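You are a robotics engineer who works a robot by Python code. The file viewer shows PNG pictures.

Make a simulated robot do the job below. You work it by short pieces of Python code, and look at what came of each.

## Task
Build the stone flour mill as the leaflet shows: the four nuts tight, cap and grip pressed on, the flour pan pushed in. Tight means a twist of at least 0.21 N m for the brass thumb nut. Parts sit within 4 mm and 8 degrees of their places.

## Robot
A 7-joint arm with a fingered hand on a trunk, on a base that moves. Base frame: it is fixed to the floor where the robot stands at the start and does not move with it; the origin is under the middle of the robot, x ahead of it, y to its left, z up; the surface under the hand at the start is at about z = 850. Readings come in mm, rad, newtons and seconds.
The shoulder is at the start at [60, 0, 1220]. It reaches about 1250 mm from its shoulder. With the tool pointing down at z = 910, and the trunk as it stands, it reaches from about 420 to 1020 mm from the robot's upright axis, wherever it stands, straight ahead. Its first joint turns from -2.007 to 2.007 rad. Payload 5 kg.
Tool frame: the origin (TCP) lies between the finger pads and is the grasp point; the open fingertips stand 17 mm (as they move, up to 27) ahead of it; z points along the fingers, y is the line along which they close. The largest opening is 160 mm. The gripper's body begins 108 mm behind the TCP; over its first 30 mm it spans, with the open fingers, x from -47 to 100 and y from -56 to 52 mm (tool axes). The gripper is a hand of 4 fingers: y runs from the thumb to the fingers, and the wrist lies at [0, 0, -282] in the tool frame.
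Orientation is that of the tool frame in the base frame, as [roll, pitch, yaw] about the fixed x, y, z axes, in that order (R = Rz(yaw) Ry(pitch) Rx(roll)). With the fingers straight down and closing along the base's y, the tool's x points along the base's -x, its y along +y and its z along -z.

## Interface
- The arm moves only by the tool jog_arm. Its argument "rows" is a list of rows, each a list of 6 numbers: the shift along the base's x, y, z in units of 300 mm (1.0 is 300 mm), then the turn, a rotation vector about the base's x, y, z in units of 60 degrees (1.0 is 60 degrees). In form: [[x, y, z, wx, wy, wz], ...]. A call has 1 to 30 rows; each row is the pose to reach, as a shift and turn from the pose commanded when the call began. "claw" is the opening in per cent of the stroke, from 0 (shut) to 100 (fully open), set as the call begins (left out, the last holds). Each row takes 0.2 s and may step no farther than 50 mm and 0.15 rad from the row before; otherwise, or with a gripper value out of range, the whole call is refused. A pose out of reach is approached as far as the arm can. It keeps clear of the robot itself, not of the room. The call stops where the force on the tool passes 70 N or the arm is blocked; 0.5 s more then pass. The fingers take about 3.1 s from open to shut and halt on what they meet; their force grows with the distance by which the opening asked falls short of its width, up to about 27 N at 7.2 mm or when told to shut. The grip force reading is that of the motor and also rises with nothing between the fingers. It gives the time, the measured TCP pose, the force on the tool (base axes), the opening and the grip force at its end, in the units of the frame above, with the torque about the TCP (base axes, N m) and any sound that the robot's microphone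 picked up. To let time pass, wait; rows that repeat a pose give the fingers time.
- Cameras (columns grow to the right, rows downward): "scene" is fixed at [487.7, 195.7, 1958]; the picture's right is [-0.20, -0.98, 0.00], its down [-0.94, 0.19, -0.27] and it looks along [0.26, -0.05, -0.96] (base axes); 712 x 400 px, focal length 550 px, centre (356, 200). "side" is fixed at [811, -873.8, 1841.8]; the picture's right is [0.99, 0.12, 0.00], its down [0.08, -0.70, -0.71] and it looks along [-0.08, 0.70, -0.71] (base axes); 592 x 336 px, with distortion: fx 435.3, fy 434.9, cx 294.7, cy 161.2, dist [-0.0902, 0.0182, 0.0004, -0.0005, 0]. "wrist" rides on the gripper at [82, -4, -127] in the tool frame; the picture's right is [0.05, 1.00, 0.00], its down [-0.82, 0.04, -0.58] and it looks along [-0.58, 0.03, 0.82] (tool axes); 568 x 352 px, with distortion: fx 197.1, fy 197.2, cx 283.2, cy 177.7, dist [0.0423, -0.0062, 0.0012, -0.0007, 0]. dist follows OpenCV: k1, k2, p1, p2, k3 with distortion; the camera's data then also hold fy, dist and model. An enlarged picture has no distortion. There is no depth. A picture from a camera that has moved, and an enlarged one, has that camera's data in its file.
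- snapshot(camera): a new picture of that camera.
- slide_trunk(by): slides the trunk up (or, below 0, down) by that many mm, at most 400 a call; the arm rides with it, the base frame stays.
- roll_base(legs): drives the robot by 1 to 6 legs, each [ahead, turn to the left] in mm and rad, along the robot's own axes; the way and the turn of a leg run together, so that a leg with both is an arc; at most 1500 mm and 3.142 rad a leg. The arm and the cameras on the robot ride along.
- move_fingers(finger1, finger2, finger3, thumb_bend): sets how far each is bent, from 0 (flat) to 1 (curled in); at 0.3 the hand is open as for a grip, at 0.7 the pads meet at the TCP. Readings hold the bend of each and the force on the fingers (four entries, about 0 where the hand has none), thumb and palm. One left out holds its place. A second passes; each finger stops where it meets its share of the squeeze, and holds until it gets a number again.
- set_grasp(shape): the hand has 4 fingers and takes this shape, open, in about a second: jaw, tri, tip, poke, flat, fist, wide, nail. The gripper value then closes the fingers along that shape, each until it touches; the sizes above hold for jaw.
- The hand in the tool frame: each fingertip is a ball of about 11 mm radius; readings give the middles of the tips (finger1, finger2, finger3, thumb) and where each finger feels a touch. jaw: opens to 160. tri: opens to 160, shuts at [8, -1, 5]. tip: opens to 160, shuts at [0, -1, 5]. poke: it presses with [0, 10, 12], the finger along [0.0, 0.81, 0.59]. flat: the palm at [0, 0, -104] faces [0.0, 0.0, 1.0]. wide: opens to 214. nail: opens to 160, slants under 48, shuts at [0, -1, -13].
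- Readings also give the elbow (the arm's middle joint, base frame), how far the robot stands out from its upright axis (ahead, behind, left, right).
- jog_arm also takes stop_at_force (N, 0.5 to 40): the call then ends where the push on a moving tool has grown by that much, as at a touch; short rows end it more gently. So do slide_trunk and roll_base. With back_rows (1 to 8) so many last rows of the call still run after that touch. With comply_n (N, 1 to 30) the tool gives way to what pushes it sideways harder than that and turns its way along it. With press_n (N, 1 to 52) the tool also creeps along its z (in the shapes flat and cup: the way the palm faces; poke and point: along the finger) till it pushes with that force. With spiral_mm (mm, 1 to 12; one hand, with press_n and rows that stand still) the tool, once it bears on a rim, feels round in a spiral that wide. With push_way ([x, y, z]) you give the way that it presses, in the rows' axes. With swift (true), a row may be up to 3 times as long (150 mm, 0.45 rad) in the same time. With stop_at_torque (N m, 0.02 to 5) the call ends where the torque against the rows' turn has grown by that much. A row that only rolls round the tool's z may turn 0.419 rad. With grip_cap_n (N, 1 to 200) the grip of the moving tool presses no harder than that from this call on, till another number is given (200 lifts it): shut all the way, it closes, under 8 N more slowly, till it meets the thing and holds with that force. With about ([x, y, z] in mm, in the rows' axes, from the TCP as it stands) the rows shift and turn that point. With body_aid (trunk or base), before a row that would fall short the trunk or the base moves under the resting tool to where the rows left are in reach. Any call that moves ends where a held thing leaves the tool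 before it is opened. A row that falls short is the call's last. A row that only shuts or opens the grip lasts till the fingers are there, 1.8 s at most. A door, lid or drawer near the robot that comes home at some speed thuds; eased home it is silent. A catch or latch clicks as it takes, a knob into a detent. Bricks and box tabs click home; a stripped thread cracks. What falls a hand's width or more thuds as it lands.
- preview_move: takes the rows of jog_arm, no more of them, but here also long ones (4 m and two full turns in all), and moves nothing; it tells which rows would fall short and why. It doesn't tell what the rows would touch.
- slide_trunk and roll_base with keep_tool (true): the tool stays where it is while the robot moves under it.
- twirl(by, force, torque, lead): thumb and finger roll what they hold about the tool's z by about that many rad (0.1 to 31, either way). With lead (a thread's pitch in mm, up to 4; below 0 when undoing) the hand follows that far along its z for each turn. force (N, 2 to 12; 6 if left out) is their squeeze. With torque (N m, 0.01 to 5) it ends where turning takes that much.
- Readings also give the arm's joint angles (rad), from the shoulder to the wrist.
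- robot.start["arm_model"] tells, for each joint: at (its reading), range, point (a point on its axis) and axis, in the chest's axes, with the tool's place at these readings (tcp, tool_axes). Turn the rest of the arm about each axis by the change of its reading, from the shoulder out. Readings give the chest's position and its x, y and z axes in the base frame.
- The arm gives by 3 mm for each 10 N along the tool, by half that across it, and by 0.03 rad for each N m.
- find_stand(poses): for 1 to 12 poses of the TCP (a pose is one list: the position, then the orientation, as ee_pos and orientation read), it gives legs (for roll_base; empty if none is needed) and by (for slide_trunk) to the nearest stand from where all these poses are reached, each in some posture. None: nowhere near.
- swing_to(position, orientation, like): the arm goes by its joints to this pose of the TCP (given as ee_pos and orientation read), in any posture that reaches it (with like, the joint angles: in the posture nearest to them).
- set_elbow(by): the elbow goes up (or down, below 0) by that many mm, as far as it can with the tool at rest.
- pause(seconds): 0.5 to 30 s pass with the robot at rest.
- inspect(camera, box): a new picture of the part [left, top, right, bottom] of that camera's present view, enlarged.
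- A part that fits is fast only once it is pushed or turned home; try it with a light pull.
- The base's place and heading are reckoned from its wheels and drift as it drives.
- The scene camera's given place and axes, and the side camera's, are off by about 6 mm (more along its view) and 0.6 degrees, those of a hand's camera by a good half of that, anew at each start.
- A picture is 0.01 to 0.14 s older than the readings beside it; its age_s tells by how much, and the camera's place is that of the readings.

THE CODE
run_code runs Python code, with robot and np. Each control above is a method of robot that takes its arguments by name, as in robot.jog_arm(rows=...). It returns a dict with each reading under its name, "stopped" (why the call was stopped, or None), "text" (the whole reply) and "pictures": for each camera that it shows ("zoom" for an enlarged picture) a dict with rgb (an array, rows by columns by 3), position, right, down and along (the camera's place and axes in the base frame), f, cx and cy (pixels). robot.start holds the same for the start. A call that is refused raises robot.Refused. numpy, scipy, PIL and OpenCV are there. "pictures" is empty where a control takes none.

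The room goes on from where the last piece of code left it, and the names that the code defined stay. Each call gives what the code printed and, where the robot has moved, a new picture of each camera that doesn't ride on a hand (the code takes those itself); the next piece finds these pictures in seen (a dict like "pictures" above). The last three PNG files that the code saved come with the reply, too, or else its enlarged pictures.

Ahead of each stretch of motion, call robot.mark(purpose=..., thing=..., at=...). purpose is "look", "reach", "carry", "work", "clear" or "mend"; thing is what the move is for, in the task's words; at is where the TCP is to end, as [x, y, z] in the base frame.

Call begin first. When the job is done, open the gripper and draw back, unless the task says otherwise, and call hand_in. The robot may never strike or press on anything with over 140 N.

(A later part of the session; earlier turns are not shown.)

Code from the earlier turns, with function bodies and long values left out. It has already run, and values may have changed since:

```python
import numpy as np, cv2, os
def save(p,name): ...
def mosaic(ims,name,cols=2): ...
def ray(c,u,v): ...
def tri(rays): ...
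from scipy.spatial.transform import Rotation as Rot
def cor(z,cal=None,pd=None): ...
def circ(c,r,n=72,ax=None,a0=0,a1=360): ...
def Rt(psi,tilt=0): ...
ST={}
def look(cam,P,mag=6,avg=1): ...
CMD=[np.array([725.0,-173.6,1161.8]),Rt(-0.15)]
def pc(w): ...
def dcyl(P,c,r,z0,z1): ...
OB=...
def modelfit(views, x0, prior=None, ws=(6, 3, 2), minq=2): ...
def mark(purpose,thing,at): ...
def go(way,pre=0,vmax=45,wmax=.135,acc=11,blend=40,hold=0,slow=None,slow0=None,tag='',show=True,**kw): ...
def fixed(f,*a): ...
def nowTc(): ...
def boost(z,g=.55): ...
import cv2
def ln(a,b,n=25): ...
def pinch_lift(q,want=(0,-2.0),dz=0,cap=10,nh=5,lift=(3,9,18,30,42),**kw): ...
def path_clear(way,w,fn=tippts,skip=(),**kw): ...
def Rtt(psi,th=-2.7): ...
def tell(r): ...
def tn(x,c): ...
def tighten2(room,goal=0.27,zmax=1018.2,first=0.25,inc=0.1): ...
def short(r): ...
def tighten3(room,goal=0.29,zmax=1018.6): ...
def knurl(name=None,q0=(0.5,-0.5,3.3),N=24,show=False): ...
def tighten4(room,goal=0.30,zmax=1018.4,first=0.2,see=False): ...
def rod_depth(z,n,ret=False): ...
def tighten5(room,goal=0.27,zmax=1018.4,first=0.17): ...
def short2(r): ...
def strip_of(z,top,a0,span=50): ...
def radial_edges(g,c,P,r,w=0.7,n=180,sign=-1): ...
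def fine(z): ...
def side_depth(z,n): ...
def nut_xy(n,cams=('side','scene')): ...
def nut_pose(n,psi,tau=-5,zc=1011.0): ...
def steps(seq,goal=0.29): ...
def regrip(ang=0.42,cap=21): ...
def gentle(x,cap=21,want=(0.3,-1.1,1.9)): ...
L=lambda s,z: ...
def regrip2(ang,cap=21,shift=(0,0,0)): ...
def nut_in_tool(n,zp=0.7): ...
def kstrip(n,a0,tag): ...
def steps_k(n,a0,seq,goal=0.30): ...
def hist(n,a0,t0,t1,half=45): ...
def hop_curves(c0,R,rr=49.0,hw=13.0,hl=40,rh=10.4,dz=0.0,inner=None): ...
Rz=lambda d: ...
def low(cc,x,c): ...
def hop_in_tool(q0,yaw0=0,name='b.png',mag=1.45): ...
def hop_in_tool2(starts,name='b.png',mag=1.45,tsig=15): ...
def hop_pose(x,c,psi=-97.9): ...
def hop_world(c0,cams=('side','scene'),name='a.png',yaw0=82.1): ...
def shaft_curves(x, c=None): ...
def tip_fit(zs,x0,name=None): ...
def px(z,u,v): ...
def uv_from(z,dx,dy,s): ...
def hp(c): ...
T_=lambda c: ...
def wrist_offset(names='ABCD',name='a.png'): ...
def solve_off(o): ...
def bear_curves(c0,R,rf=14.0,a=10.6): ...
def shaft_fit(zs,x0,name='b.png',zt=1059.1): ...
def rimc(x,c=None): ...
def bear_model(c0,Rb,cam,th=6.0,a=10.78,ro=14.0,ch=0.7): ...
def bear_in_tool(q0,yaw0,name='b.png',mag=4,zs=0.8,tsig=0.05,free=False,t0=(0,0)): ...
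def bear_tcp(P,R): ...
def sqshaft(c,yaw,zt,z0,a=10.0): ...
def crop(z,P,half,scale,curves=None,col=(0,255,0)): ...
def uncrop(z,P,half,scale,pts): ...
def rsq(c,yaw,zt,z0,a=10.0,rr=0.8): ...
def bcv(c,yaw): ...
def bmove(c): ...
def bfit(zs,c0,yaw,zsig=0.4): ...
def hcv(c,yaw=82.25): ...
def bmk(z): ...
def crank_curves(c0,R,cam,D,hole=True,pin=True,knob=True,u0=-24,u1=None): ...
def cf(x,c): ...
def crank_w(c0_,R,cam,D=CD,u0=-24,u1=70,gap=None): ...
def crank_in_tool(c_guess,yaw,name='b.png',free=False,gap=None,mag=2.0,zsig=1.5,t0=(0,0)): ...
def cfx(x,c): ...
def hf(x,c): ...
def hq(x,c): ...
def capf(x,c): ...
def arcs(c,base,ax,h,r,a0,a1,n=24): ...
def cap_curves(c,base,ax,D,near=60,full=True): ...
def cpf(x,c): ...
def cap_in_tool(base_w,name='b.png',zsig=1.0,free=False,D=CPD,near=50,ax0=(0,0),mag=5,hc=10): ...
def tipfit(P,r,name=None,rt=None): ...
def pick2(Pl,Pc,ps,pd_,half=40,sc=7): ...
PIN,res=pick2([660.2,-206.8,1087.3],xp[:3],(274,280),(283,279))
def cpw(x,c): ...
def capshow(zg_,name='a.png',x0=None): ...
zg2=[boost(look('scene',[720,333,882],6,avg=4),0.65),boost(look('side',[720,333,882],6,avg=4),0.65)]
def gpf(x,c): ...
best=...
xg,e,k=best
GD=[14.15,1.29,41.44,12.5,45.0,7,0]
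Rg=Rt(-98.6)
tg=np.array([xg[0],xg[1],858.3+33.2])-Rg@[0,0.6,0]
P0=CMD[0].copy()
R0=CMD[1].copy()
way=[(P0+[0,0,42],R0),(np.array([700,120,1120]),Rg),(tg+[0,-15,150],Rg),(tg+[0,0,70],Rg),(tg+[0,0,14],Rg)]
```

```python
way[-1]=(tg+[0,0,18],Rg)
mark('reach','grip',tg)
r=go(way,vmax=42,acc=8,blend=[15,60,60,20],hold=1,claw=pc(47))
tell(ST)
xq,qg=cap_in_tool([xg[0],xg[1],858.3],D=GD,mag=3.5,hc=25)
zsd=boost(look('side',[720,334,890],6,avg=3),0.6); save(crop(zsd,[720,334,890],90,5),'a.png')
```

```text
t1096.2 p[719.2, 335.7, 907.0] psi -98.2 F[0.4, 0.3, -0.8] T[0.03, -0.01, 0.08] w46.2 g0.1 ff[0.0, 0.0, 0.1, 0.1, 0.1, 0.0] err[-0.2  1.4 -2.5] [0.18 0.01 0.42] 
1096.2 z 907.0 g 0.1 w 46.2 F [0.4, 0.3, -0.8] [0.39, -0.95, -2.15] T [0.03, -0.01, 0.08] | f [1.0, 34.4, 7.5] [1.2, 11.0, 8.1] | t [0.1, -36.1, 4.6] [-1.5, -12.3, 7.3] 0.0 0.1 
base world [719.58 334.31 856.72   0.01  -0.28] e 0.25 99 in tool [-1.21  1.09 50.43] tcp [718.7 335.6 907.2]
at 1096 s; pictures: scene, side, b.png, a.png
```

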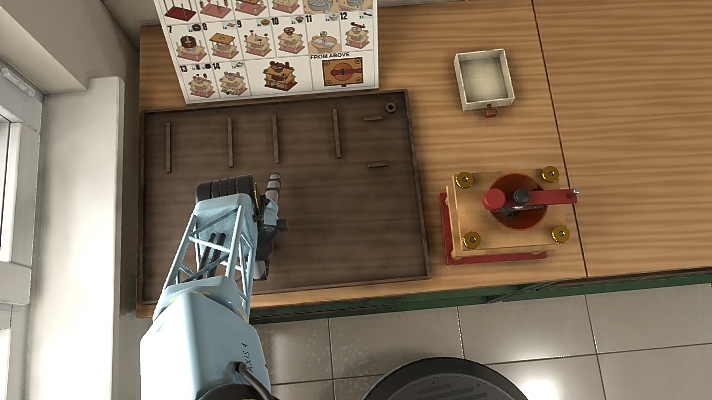

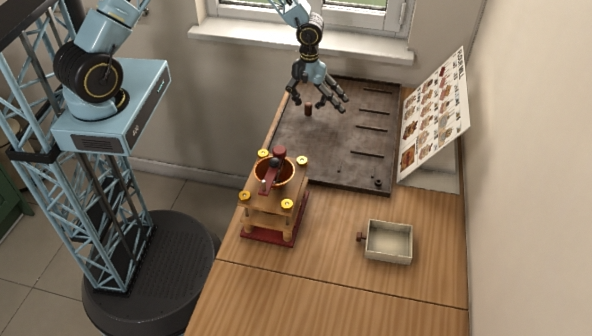

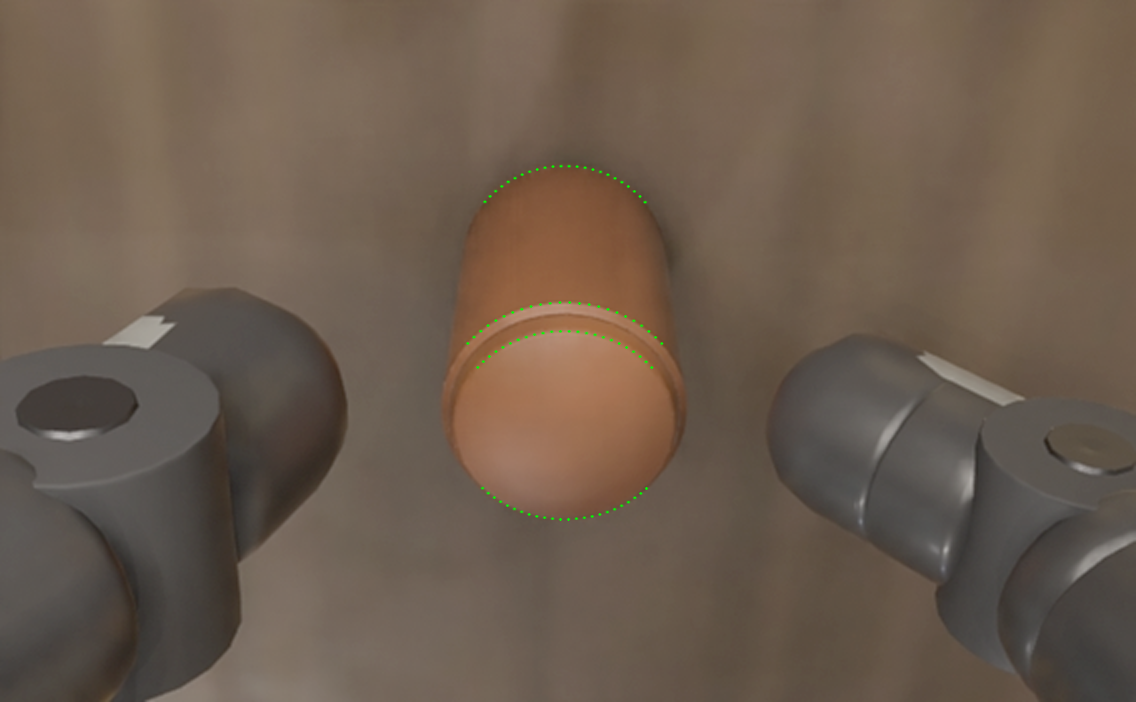

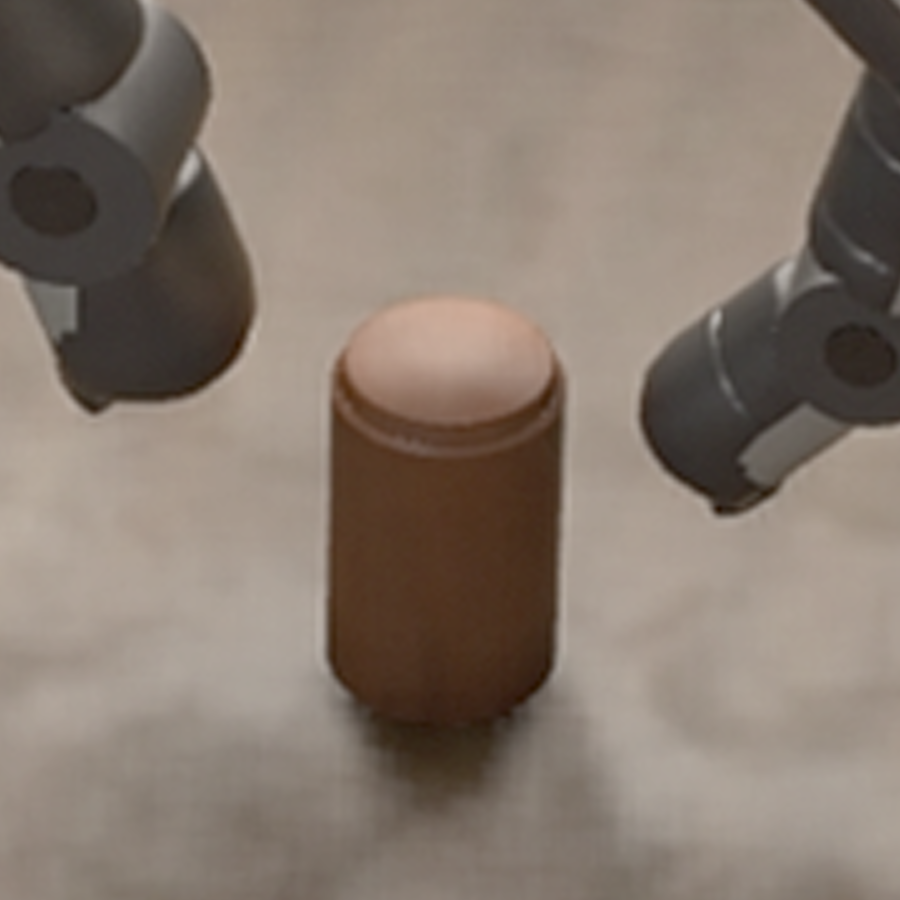

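```python
R0=CMD[1].copy(); R1=Rtt(-98.6,-2.7)
d=R0@[-0.8,0.5,0]+[0,0,-16.3]
r=go([(CMD[0]+d,R1)],vmax=7,acc=4,hold=0,claw=pc(35),show=False); tell(ST)
xq,qg=cap_in_tool([xg[0],xg[1],858.3],D=GD,mag=3.5,hc=25)
t_,R_=nowTc(); qm=R_.T@(xq[:3]+[0,0,28]-t_); print('mid in tool',qm)
```

```text
1097.6 z 892.0 g 0.1 w 34.0 F [0.1, 0.7, 0.5] [0.39, -0.95, -2.15] T [-0.02, -0.01, 0.03] | f [0.2, 26.5, 5.8] [1.2, 11.0, 8.1] | t [-0.1, -29.7, 3.3] [-1.5, -12.3, 7.3] 0.0 0.0 
base world [719.14 334.43 857.41  -0.01  -0.37] e 0.25 99 in tool [ 0.07 -1.38 33.39] tcp [719.  334.4 890.8]
mid in tool [ 0.03 -0.07  5.42]
at 1098 s; pictures: scene, side, b.png
```

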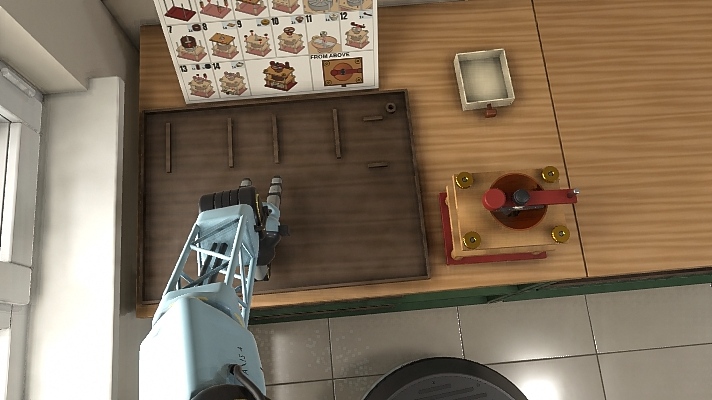

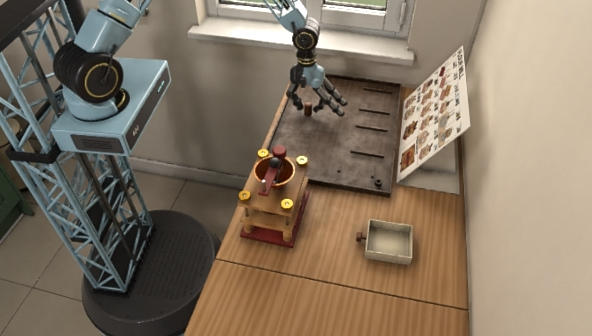

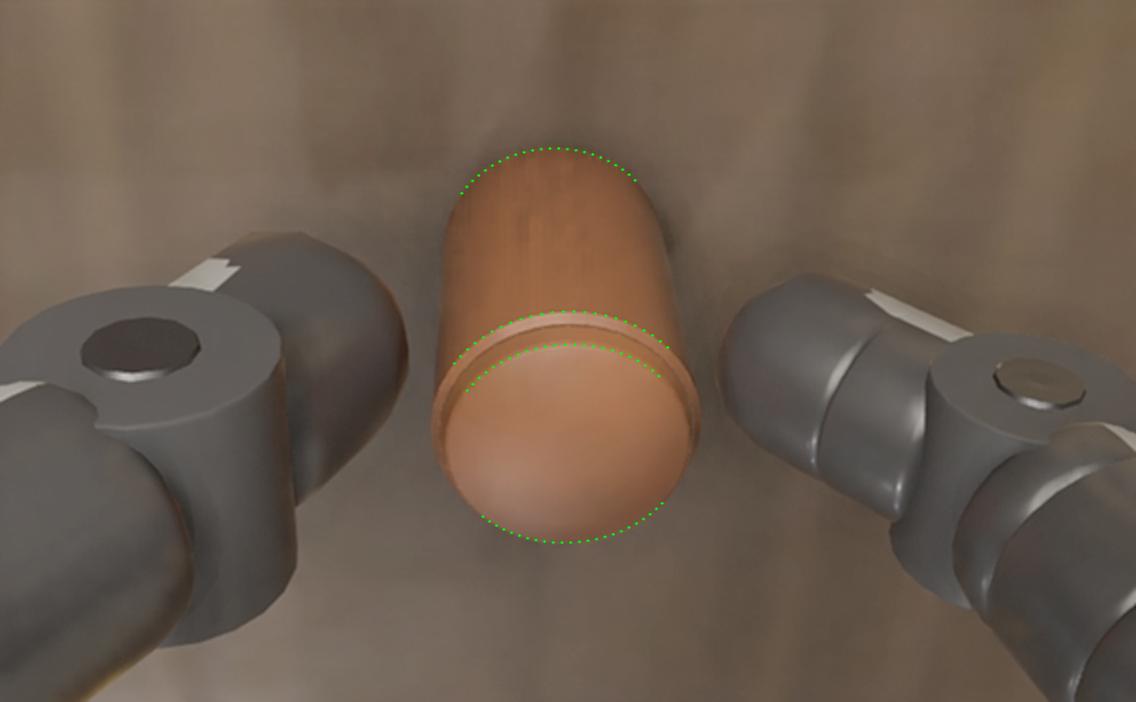

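```python
mark('carry','grip',[661,-206.5,1090])
r=pinch_lift([0.0,-0.07,5.4],want=(0,0.3),dz=0,cap=10,nh=5,lift=(3,9,18,30,42))
tell(ST); print(ST['fingertips'])
t_,R_=nowTc()
xq,qg=cap_in_tool(t_+R_@[0.07,-1.0,33.4],D=GD,mag=3.5,hc=25,free=True)
ax_t=R_.T@np.array([np.tan(np.radians(xq[3])),np.tan(np.radians(xq[4])),1.]); print(ax_t)
zs_=[boost(look('scene',PIN,6,avg=4),0.7),boost(look('side',PIN,6,avg=4),0.7)]
mosaic([crop(z,PIN,40,7,[circ(PIN,3.7,n=24)]) for z in zs_]+[crop(boost(look('side',xq[:3]+[0,0,25],6,avg=3),0.6),xq[:3]+[0,0,25],70,4,cap_curves(cor(zs_[1]),xq[:3],R_@ax_t,GD))],'a.png',cols=3)
```

```text
t1100.9 p[718.5, 334.3, 932.5] psi -98.2 F[0.1, -1.3, -0.3] T[-0.01, -0.01, 0.0] w24.8 g10.0 ff[0.1, 8.4, 0.0, 0.1, 8.3, 0.1] touch: [-, [1.4, 13.3, 6.8], -, [-0.8, -15.5, 3.5]]
1100.9 z 932.5 g 10.0 w 24.8 F [0.1, -1.3, -0.3] [0.39, -0.95, -2.15] T [-0.01, -0.01, 0.0] | f [-0.3, 21.9, 5.8] [1.4, 13.3, 6.8] | t [0.4, -25.3, 3.7] [-0.8, -15.5, 3.5] 8.4 8.3 
[[30.0, 95.1, 4.8], [-0.3, 21.9, 5.8], [-29.4, 95.4, 5.4], [0.4, -25.3, 3.7]]
base world [718.91 332.24 900.57  -1.15  -0.34] e 0.25 99 in tool [-0.16 -0.9  32.46] tcp [718.4 332.5 933. ]
[-0.01  0.03 -1.  ]
at 1101 s; pictures: scene, side, b.png, a.png
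```

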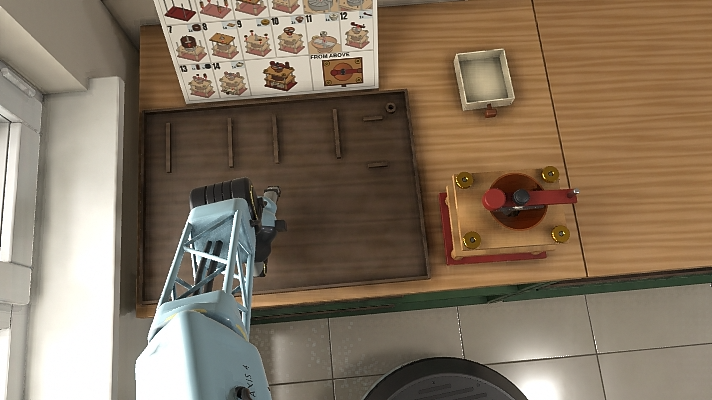

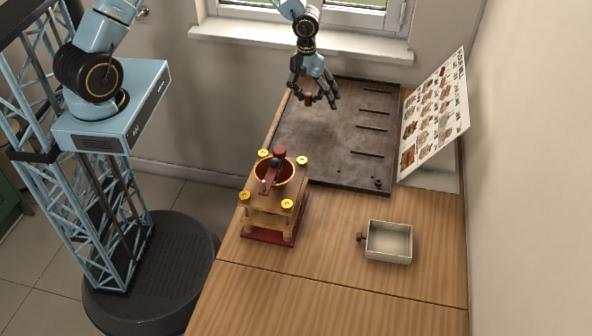

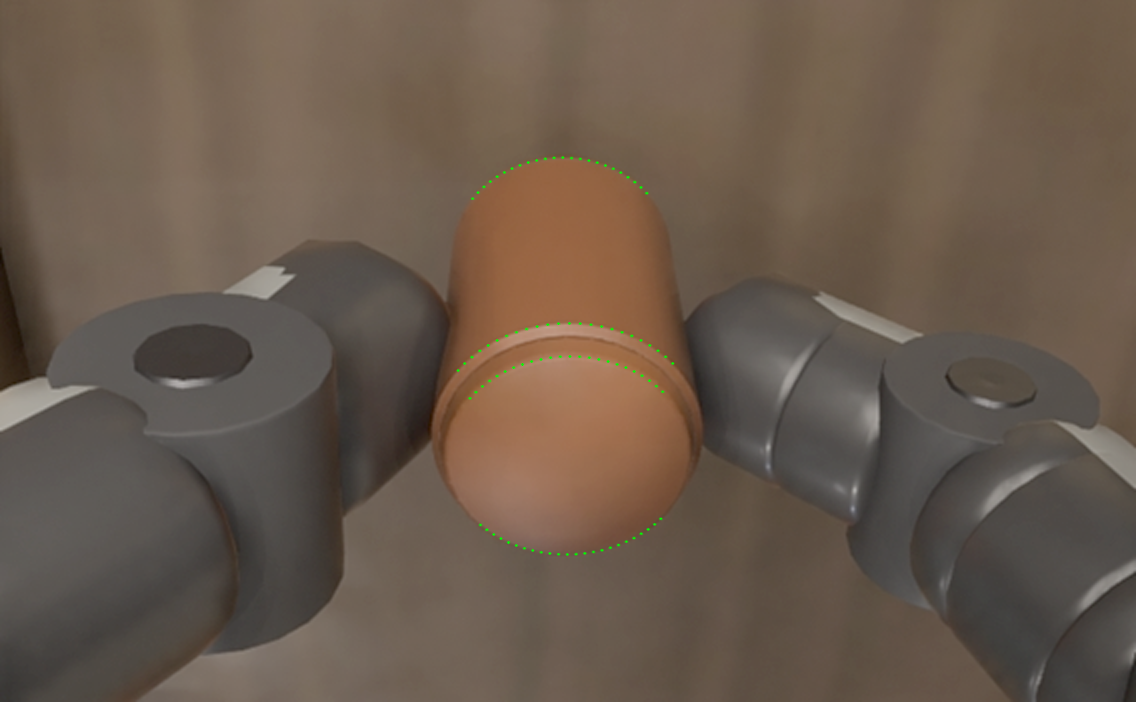

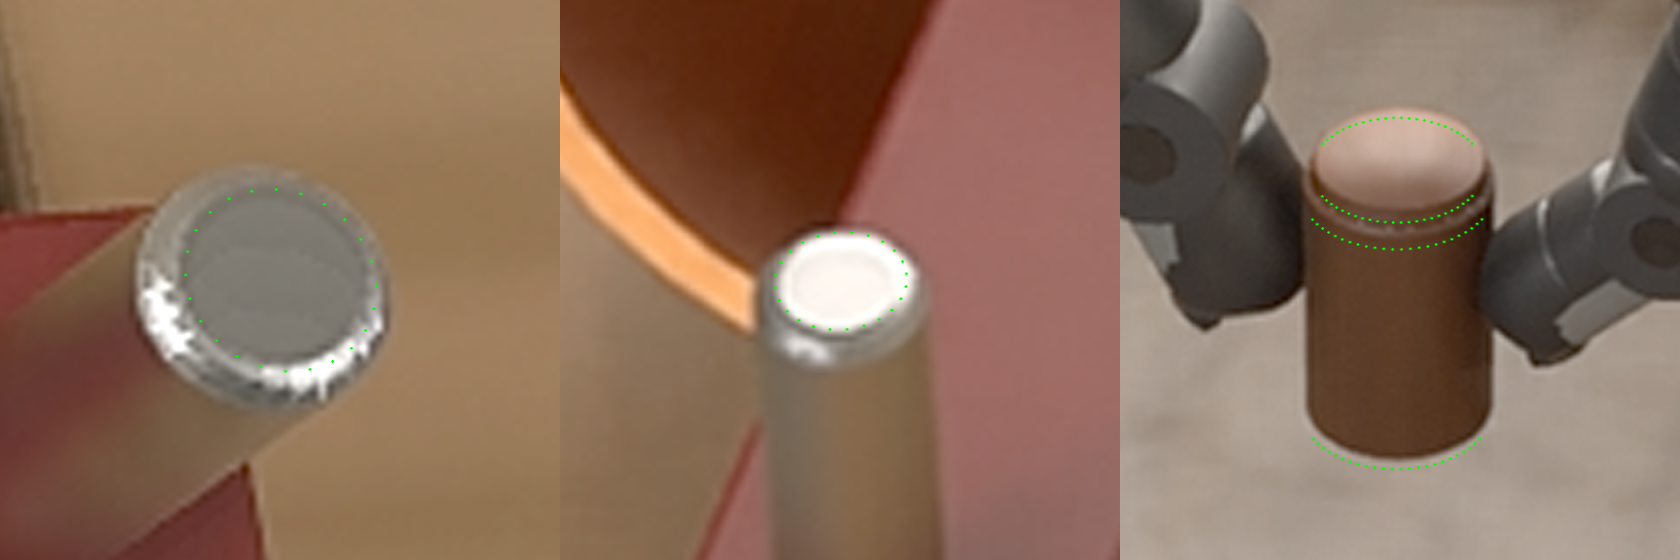

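```python
OB.pop('grip',None)
PIN=np.array([661.25,-206.65,1088.7])
qg=np.array([-0.1,-0.9,33.0])
Rp=Rot.from_euler('y',1.2,degrees=True).as_matrix()@CMD[1]
ph=PIN+[0,0,5.5]-Rp@qg+[0.5,0.6,0.8]
way=[(np.array([714,300,1090]),Rp),(np.array([690,60,1152]),Rp),(ph+[0,14,24],Rp),(ph,Rp)]
path_clear(way,25,vmax=42,acc=8,blend=[60,60,20]); print(ph)
r=go(way,vmax=42,acc=8,blend=[60,60,20],hold=2)
tell(ST)
t_,R_=nowTc()
xq,qg1=cap_in_tool(t_+R_@qg,D=GD,mag=3,hc=10,free=True)
def gpw(x,c):
    ax=np.array([np.tan(np.radians(x[3])),np.tan(np.radians(x[4])),1]); ax/=np.linalg.norm(ax)
    o=cap_curves(c,x[:3],ax,GD,near=50)
    if c['cam']=='side':
        for sg in(-1,1):
            a=arcs(c,x[:3],ax,2.5,GD[0],sg*89.3,sg*89.3,1)[0]; o.append(ln(a,a+ax*14,16))
    return o
def gripshow(b0,name='a.png',cams=('scene','side'),ax0=(0,0),zsig=3):
    b0=np.array(b0,float)
    zs2=[boost(look(c,b0+[0,0,15],6,avg=4),0.65) for c in ('scene','side')]
    best=None
    for dz in(-2,0,2):
      for dy in(-1.5,0,1.5):
        x,e,k=modelfit([(z,gpw) for z in zs2 if z['cam'] in cams],[*(b0+[0,dy,dz]),*ax0],lambda y:np.r_[(y[2]-b0[2])/zsig,(y[3:5]-np.array(ax0))/4],ws=(5,3,2))
        if best is None or k/(e+.3)>best[2]/(best[1]+.3): best=(x,e,k)
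    x,e,k=best; print('grip base',np.round(x,2),'e %.2f'%e,k)
    mosaic([crop(z,b0+[0,0,12],h,s,gpw(x,cor(z))) for z,h,s in zip(zs2,(130,130),(3,3))],name,cols=2)
    return x
xgw=gripshow(PIN+[0,0,5.5])
```

```text
20 {'cpin': (26.4, 0, [662.0, -206.0, 1128.0])}
[ 661.81 -205.85 1128.01]
 t1105.7 p[659.7, -205.4, 1126.0] psi -98.1 F[-0.17, 0.17, -0.47] T[0.01, -0.01, -0.01] w23.7 g10.1 ff[0.0, 8.0, 0.0, 0.0, 7.9, 0.0] err[-2.1  0.5 -2. ] [0.07 0.04 0.53] touch: [-, [1.5, 14.2, 6.2], -, [-0.6, -14.4, 3.4]]
1105.7 z 1126.0 g 10.1 w 23.7 F [-0.9, 0.2, 0.0] [-0.17, 0.17, -0.47] T [0.01, -0.01, -0.01] | f [-0.1, 22.6, 6.0] [1.5, 14.2, 6.2] | t [-0.6, -23.9, 4.4] [-0.6, -14.4, 3.4] 8.0 7.9 
base world [ 659.91 -207.15 1093.27    0.02   -0.66] e 0.23 94 in tool [ 0.   -0.8  32.27] tcp [ 659.9 -207.1 1125.6]
grip base [ 659.49 -205.98 1094.53   -0.07   -0.07] e 0.28 216
at 1106 s; pictures: scene, side, b.png, a.png
```

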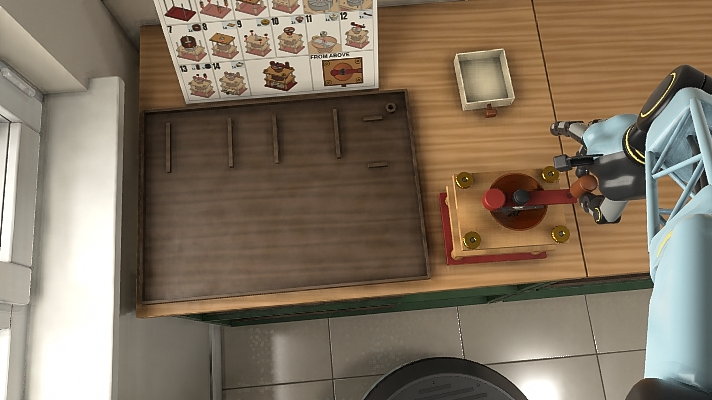

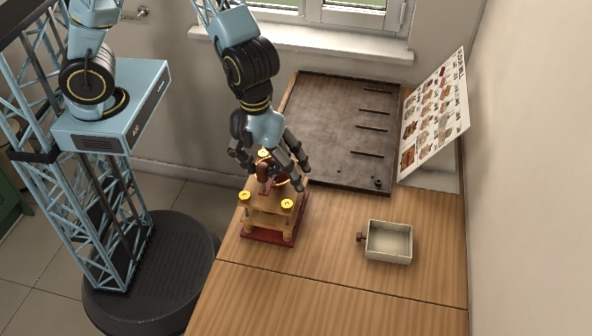

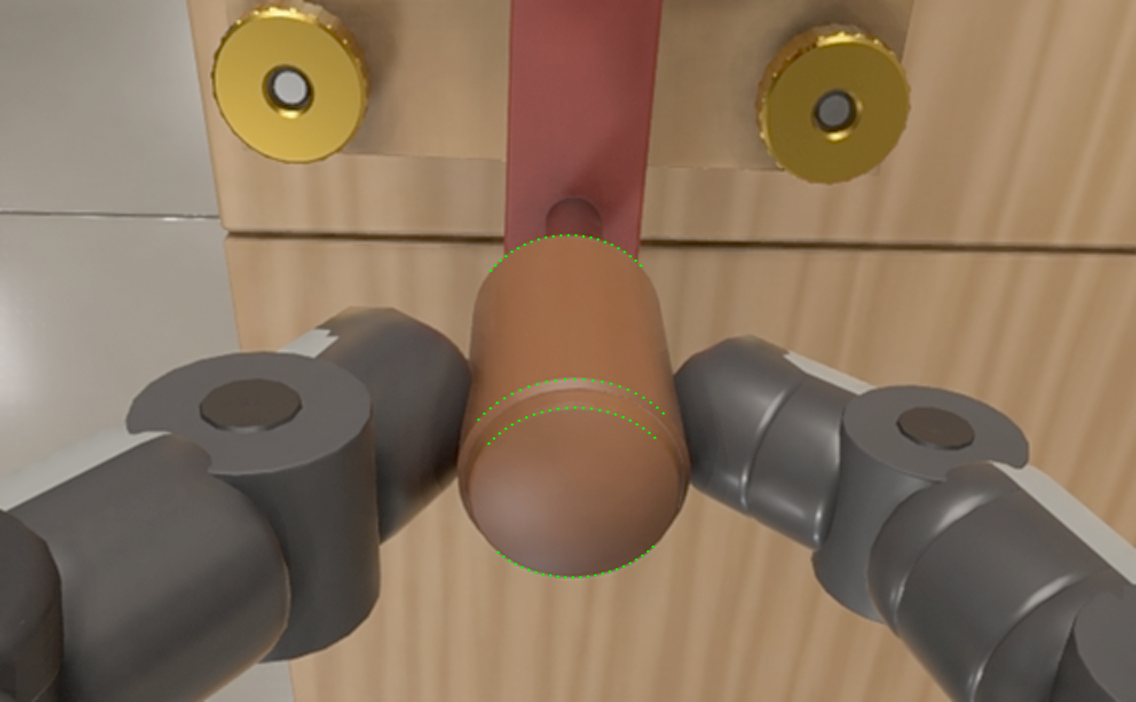

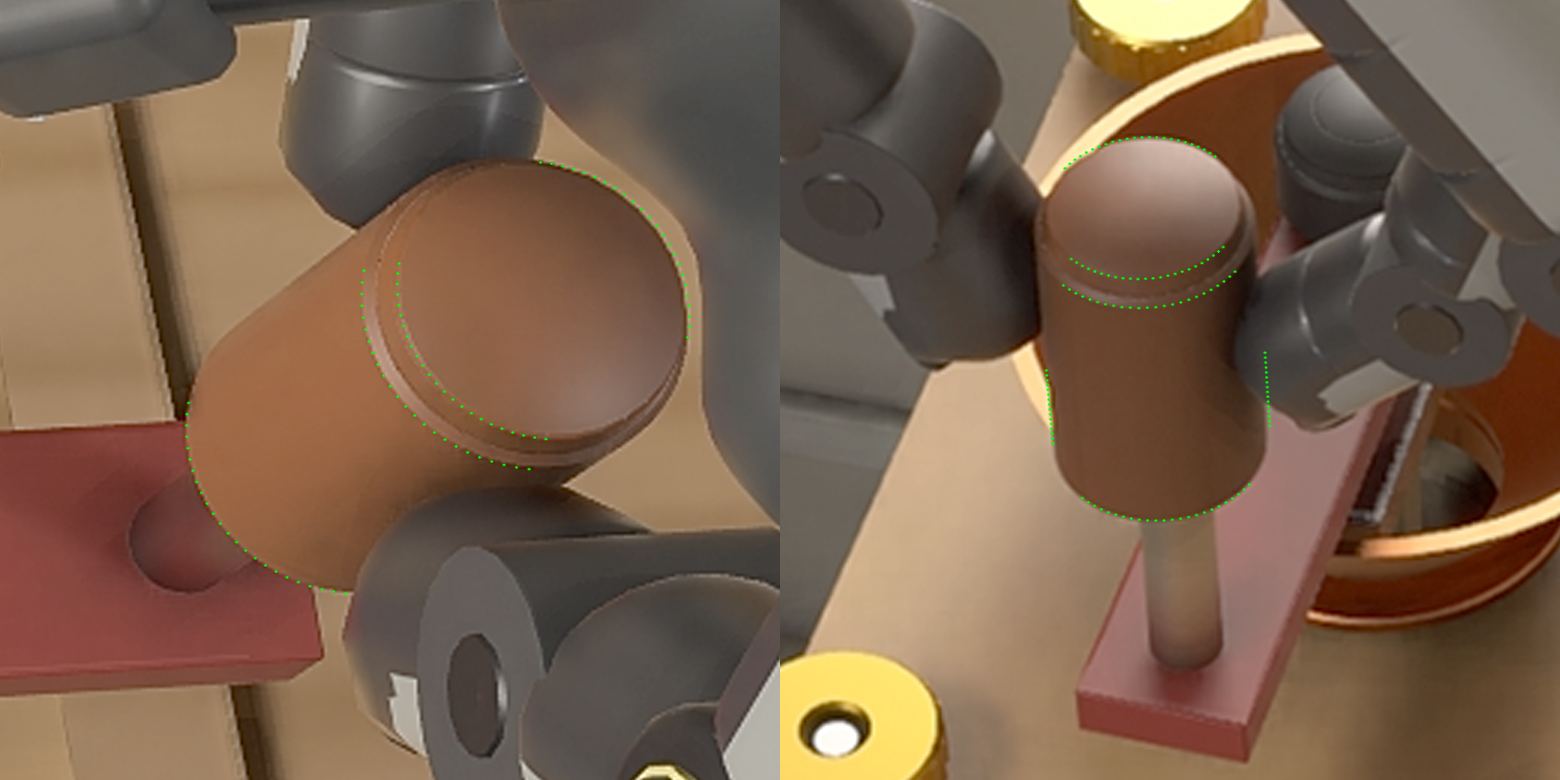

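```python
b0=PIN+[0,0,5.5]
zs2=[look(c,b0+[0,0,15],6) for c in ('scene','side')]
FOOT,res=tri([ray(cor(z),*uncrop(z,b0+[0,0,12],130,3,[p])[0]) for z,p in zip(zs2,((187,538),(406,640)))]); print(FOOT,res)
P0=CMD[0].copy(); R0=CMD[1].copy()
lean=(PIN-FOOT)/(PIN-FOOT)[2]; print(lean)
d=np.array([1.4,-0.55,0])
r=go([(P0+d+[0,0,-2],R0),(P0+d+[0,0,-12],R0),(P0+d+[-0.2,0.25,-41],R0)],vmax=2.6,acc=1.5,blend=0.5,hold=0,stop_at_force=2,slow=(8,1.0)) if False else go([(P0+d+[0,0,-2],R0),(P0+d+[0,0,-12],R0),(P0+d+[-0.2,0.25,-36],R0)],vmax=2.6,acc=1.5,blend=0.5,hold=1,stop_at_force=2)
tell(ST); print(CMD[0]-P0)
xgw=gripshow(np.r_[PIN[:2],1094.5+(CMD[0]-P0)[2]])
```

```text
[ 661.14 -206.99 1057.25] [np.float64(0.1423158907718292), np.float64(0.1423158907718796)]
[0.   0.01 1.  ]
 t1109.0 p[661.9, -206.1, 1090.4] psi -98.1 F[0.0, -0.3, 0.5] T[0.01, -0.04, 0.01] w22.2 g9.9 ff[0.0, 9.3, 0.0, 0.1, 9.2, 0.0] err[-1.1  0.1 -1.6] [0.07 0.04 0.53] touch: [-, [0.7, 14.3, 6.3], -, [-1.3, -13.5, 4.1]]
1109.0 z 1090.4 g 9.9 w 22.2 F [0.0, -0.3, 0.5] [-0.17, 0.17, -0.47] T [0.01, -0.04, 0.01] | f [0.3, 21.3, 7.1] [0.7, 14.3, 6.3] | t [-0.6, -23.9, 4.4] [-1.3, -13.5, 4.1] 9.3 9.2 
[  1.2  -0.3 -36. ]
grip base [ 660.59 -206.24 1059.24    2.15    0.54] e 0.44 205
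at 1109 s; pictures: scene, side, a.png
```

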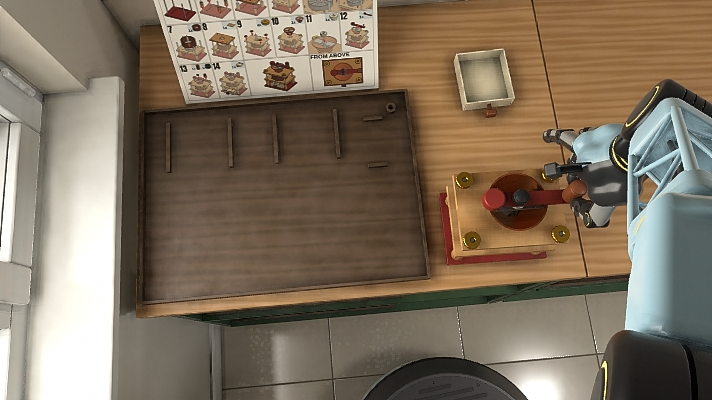

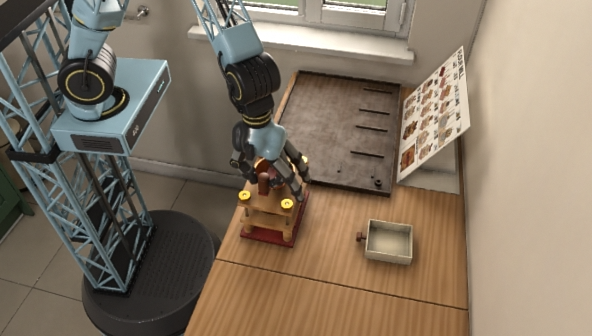

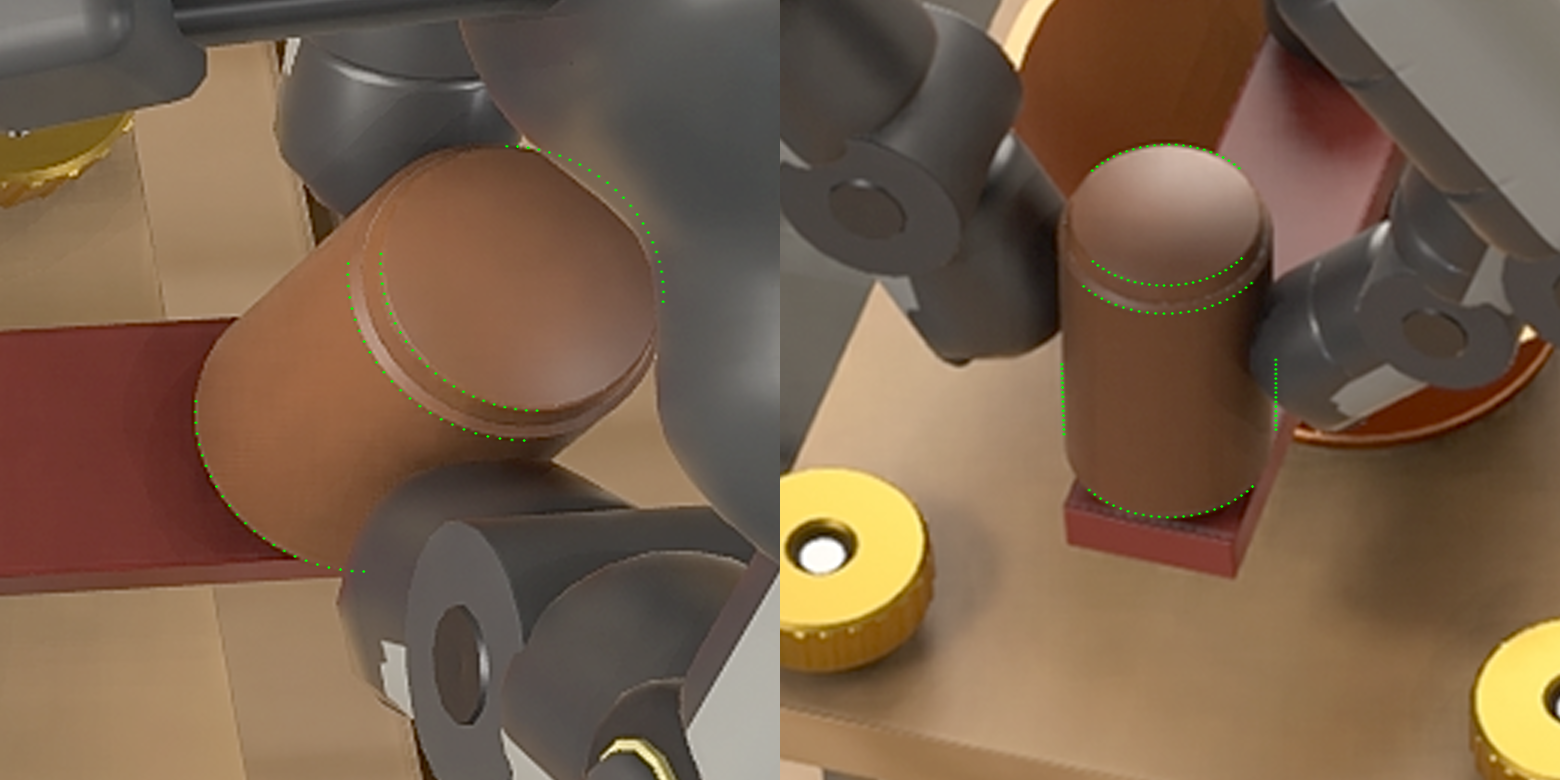

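```python
base_side=boost(look('side',[668,-160,1045],5,avg=3),0.7)
def millshow(name='a.png'):
    z=boost(look('side',[668,-160,1045],5,avg=3),0.7); z2=boost(look('scene',[668,-150,1050],4.5,avg=3),0.7)
    d=cv2.absdiff(z['rgb'],base_side['rgb'])
    mosaic([cv2.resize(z['rgb'],None,fx=1.5,fy=1.5,interpolation=cv2.INTER_CUBIC),cv2.resize(np.clip(d.astype(int)*3,0,255).astype(np.uint8),None,fx=1.5,fy=1.5),cv2.resize(z2['rgb'],(888,499),interpolation=cv2.INTER_CUBIC),cv2.resize(boost(look('wrist',[668,-160,1060],1.8),0.7)['rgb'],(888,550))],name)
mark('work','grip',CMD[0]+[0,0,-6])
PG=CMD[0].copy()
r=go([(PG+[-0.3,0,-6.0],CMD[1].copy())],vmax=1.0,acc=1.0,hold=3,stop_at_force=8,grip_cap_n=13)
tell(ST); print(CMD[0]-PG)
millshow('b.png')
xgw=gripshow(np.r_[PIN[:2],1055])
```

```text
t1111.2 p[661.3, -205.2, 1084.1] psi -98.1 F[-0.44, -1.63, 1.47] T[0.0, 0.03, 0.0] w22.8 g13.1 ff[0.0, 10.4, 0.0, 0.0, 10.2, 0.0] err[-1.4  1.  -1.9] [0.07 0.04 0.53] touch: [-, [0.9, 13.4, 4.9], -, [-2.7, -14.3, 4.0]]
1111.2 z 1084.1 g 13.1 w 22.8 F [-0.1, -0.9, 1.4] [-0.44, -1.63, 1.47] T [0.0, 0.03, 0.0] | f [-0.2, 19.8, 5.0] [0.9, 13.4, 4.9] | t [-0.6, -23.9, 4.4] [-2.7, -14.3, 4.0] 10.4 10.2 
[-0.3  0.  -6. ]
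grip base [ 659.17 -206.54 1052.94    0.72   -2.28] e 0.31 198
at 1111 s; pictures: scene, side, b.png, a.png
```

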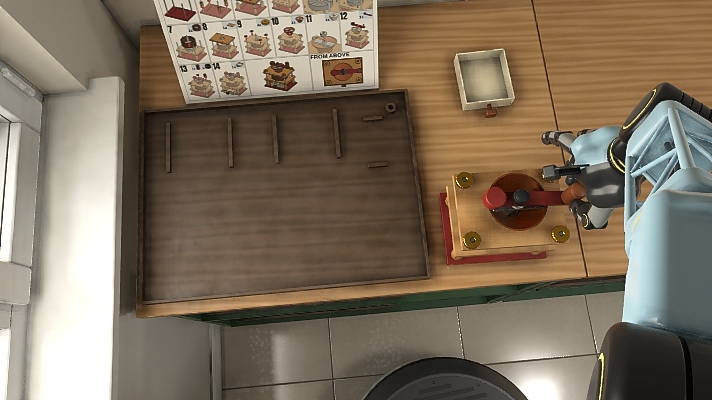

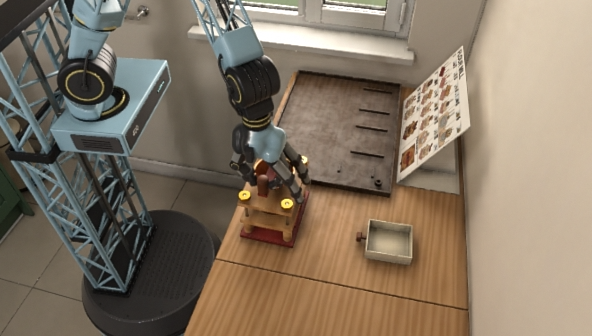

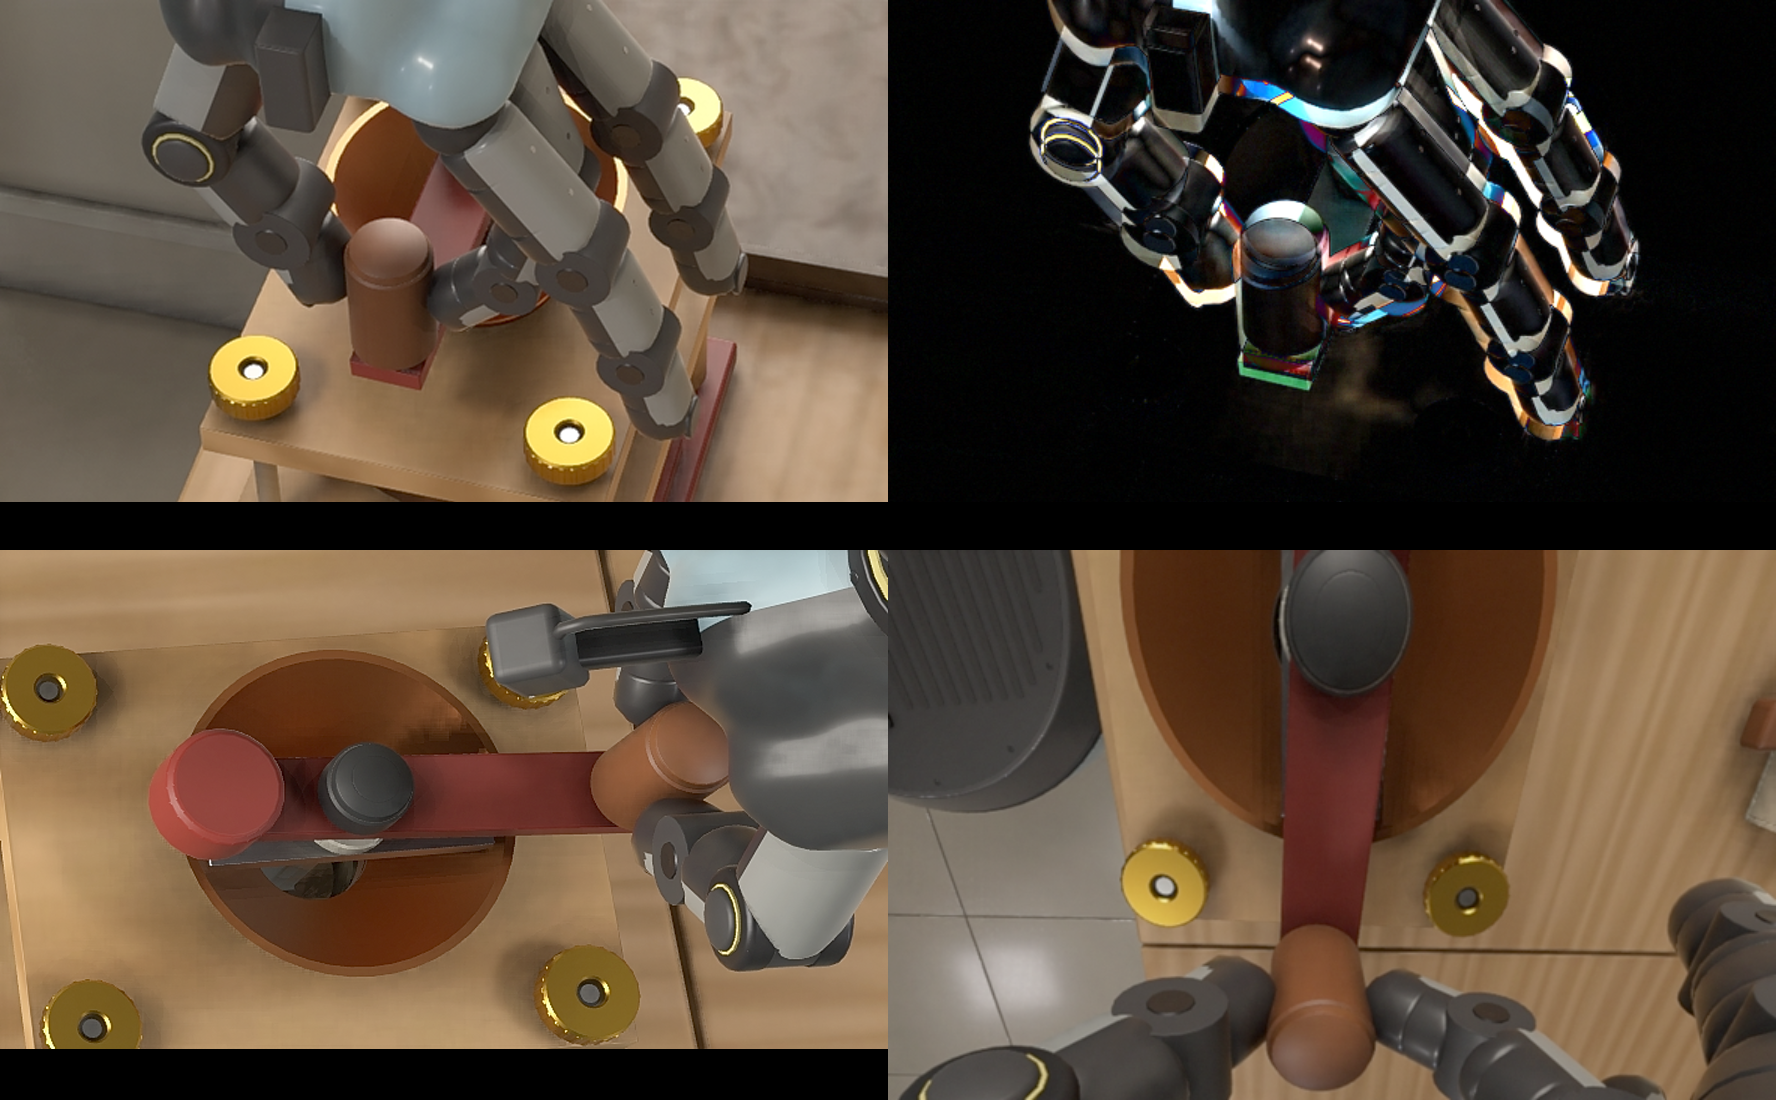

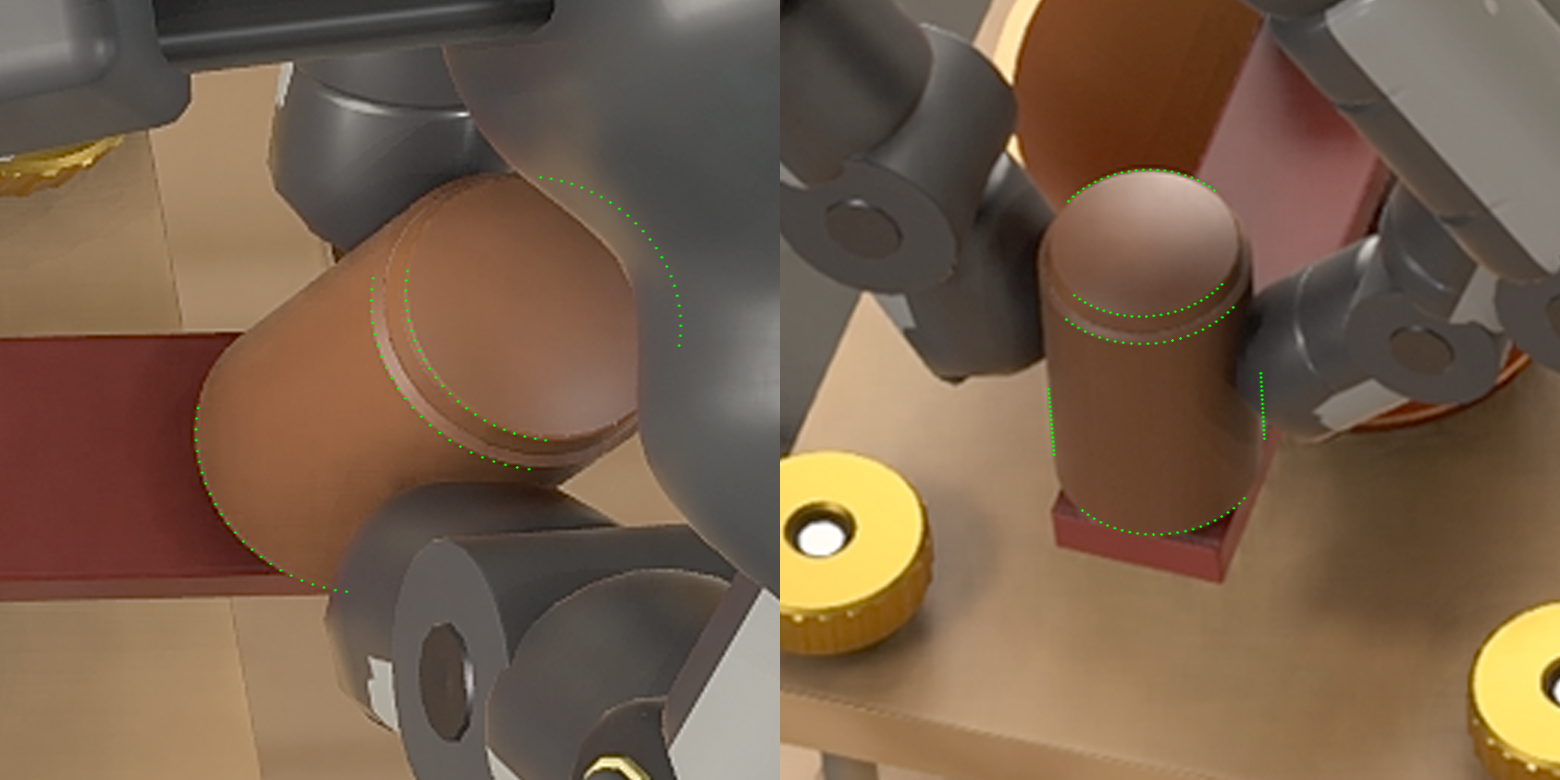

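```python
R1=Rot.from_euler('x',2.5,degrees=True).as_matrix()@CMD[1]
r=go([(PG+[0.0,-1.6,-11.0],R1)],vmax=1.0,acc=1.0,hold=3,stop_at_force=8)
tell(ST); print(CMD[0]-PG)
millshow('b.png')
xgw=gripshow(np.r_[PIN[0]-1,PIN[1],1050],ax0=(0.5,-4))
```

```text
t1113.2 p[662.0, -206.9, 1080.0] psi -98.1 F[-0.22, -1.74, 1.4] T[-0.01, 0.01, 0.01] w23.1 g12.6 ff[0.1, 10.6, 0.0, 0.1, 10.3, 0.0] err[-1.   0.9 -1. ] [0.   0.02 0.54] touch: [-, [0.9, 13.5, 5.4], -, [-1.8, -13.2, 3.9]]
1113.2 z 1080.0 g 12.6 w 23.1 F [0.0, -1.3, 1.6] [-0.22, -1.74, 1.4] T [-0.01, 0.01, 0.01] | f [-0.2, 19.8, 5.0] [0.9, 13.5, 5.4] | t [-0.6, -23.9, 4.4] [-1.8, -13.2, 3.9] 10.6 10.3 
[  0.   -1.6 -11. ]
grip base [ 659.7  -206.31 1049.03    0.55   -5.69] e 0.32 213
at 1115 s; pictures: scene, side, b.png, a.png
```

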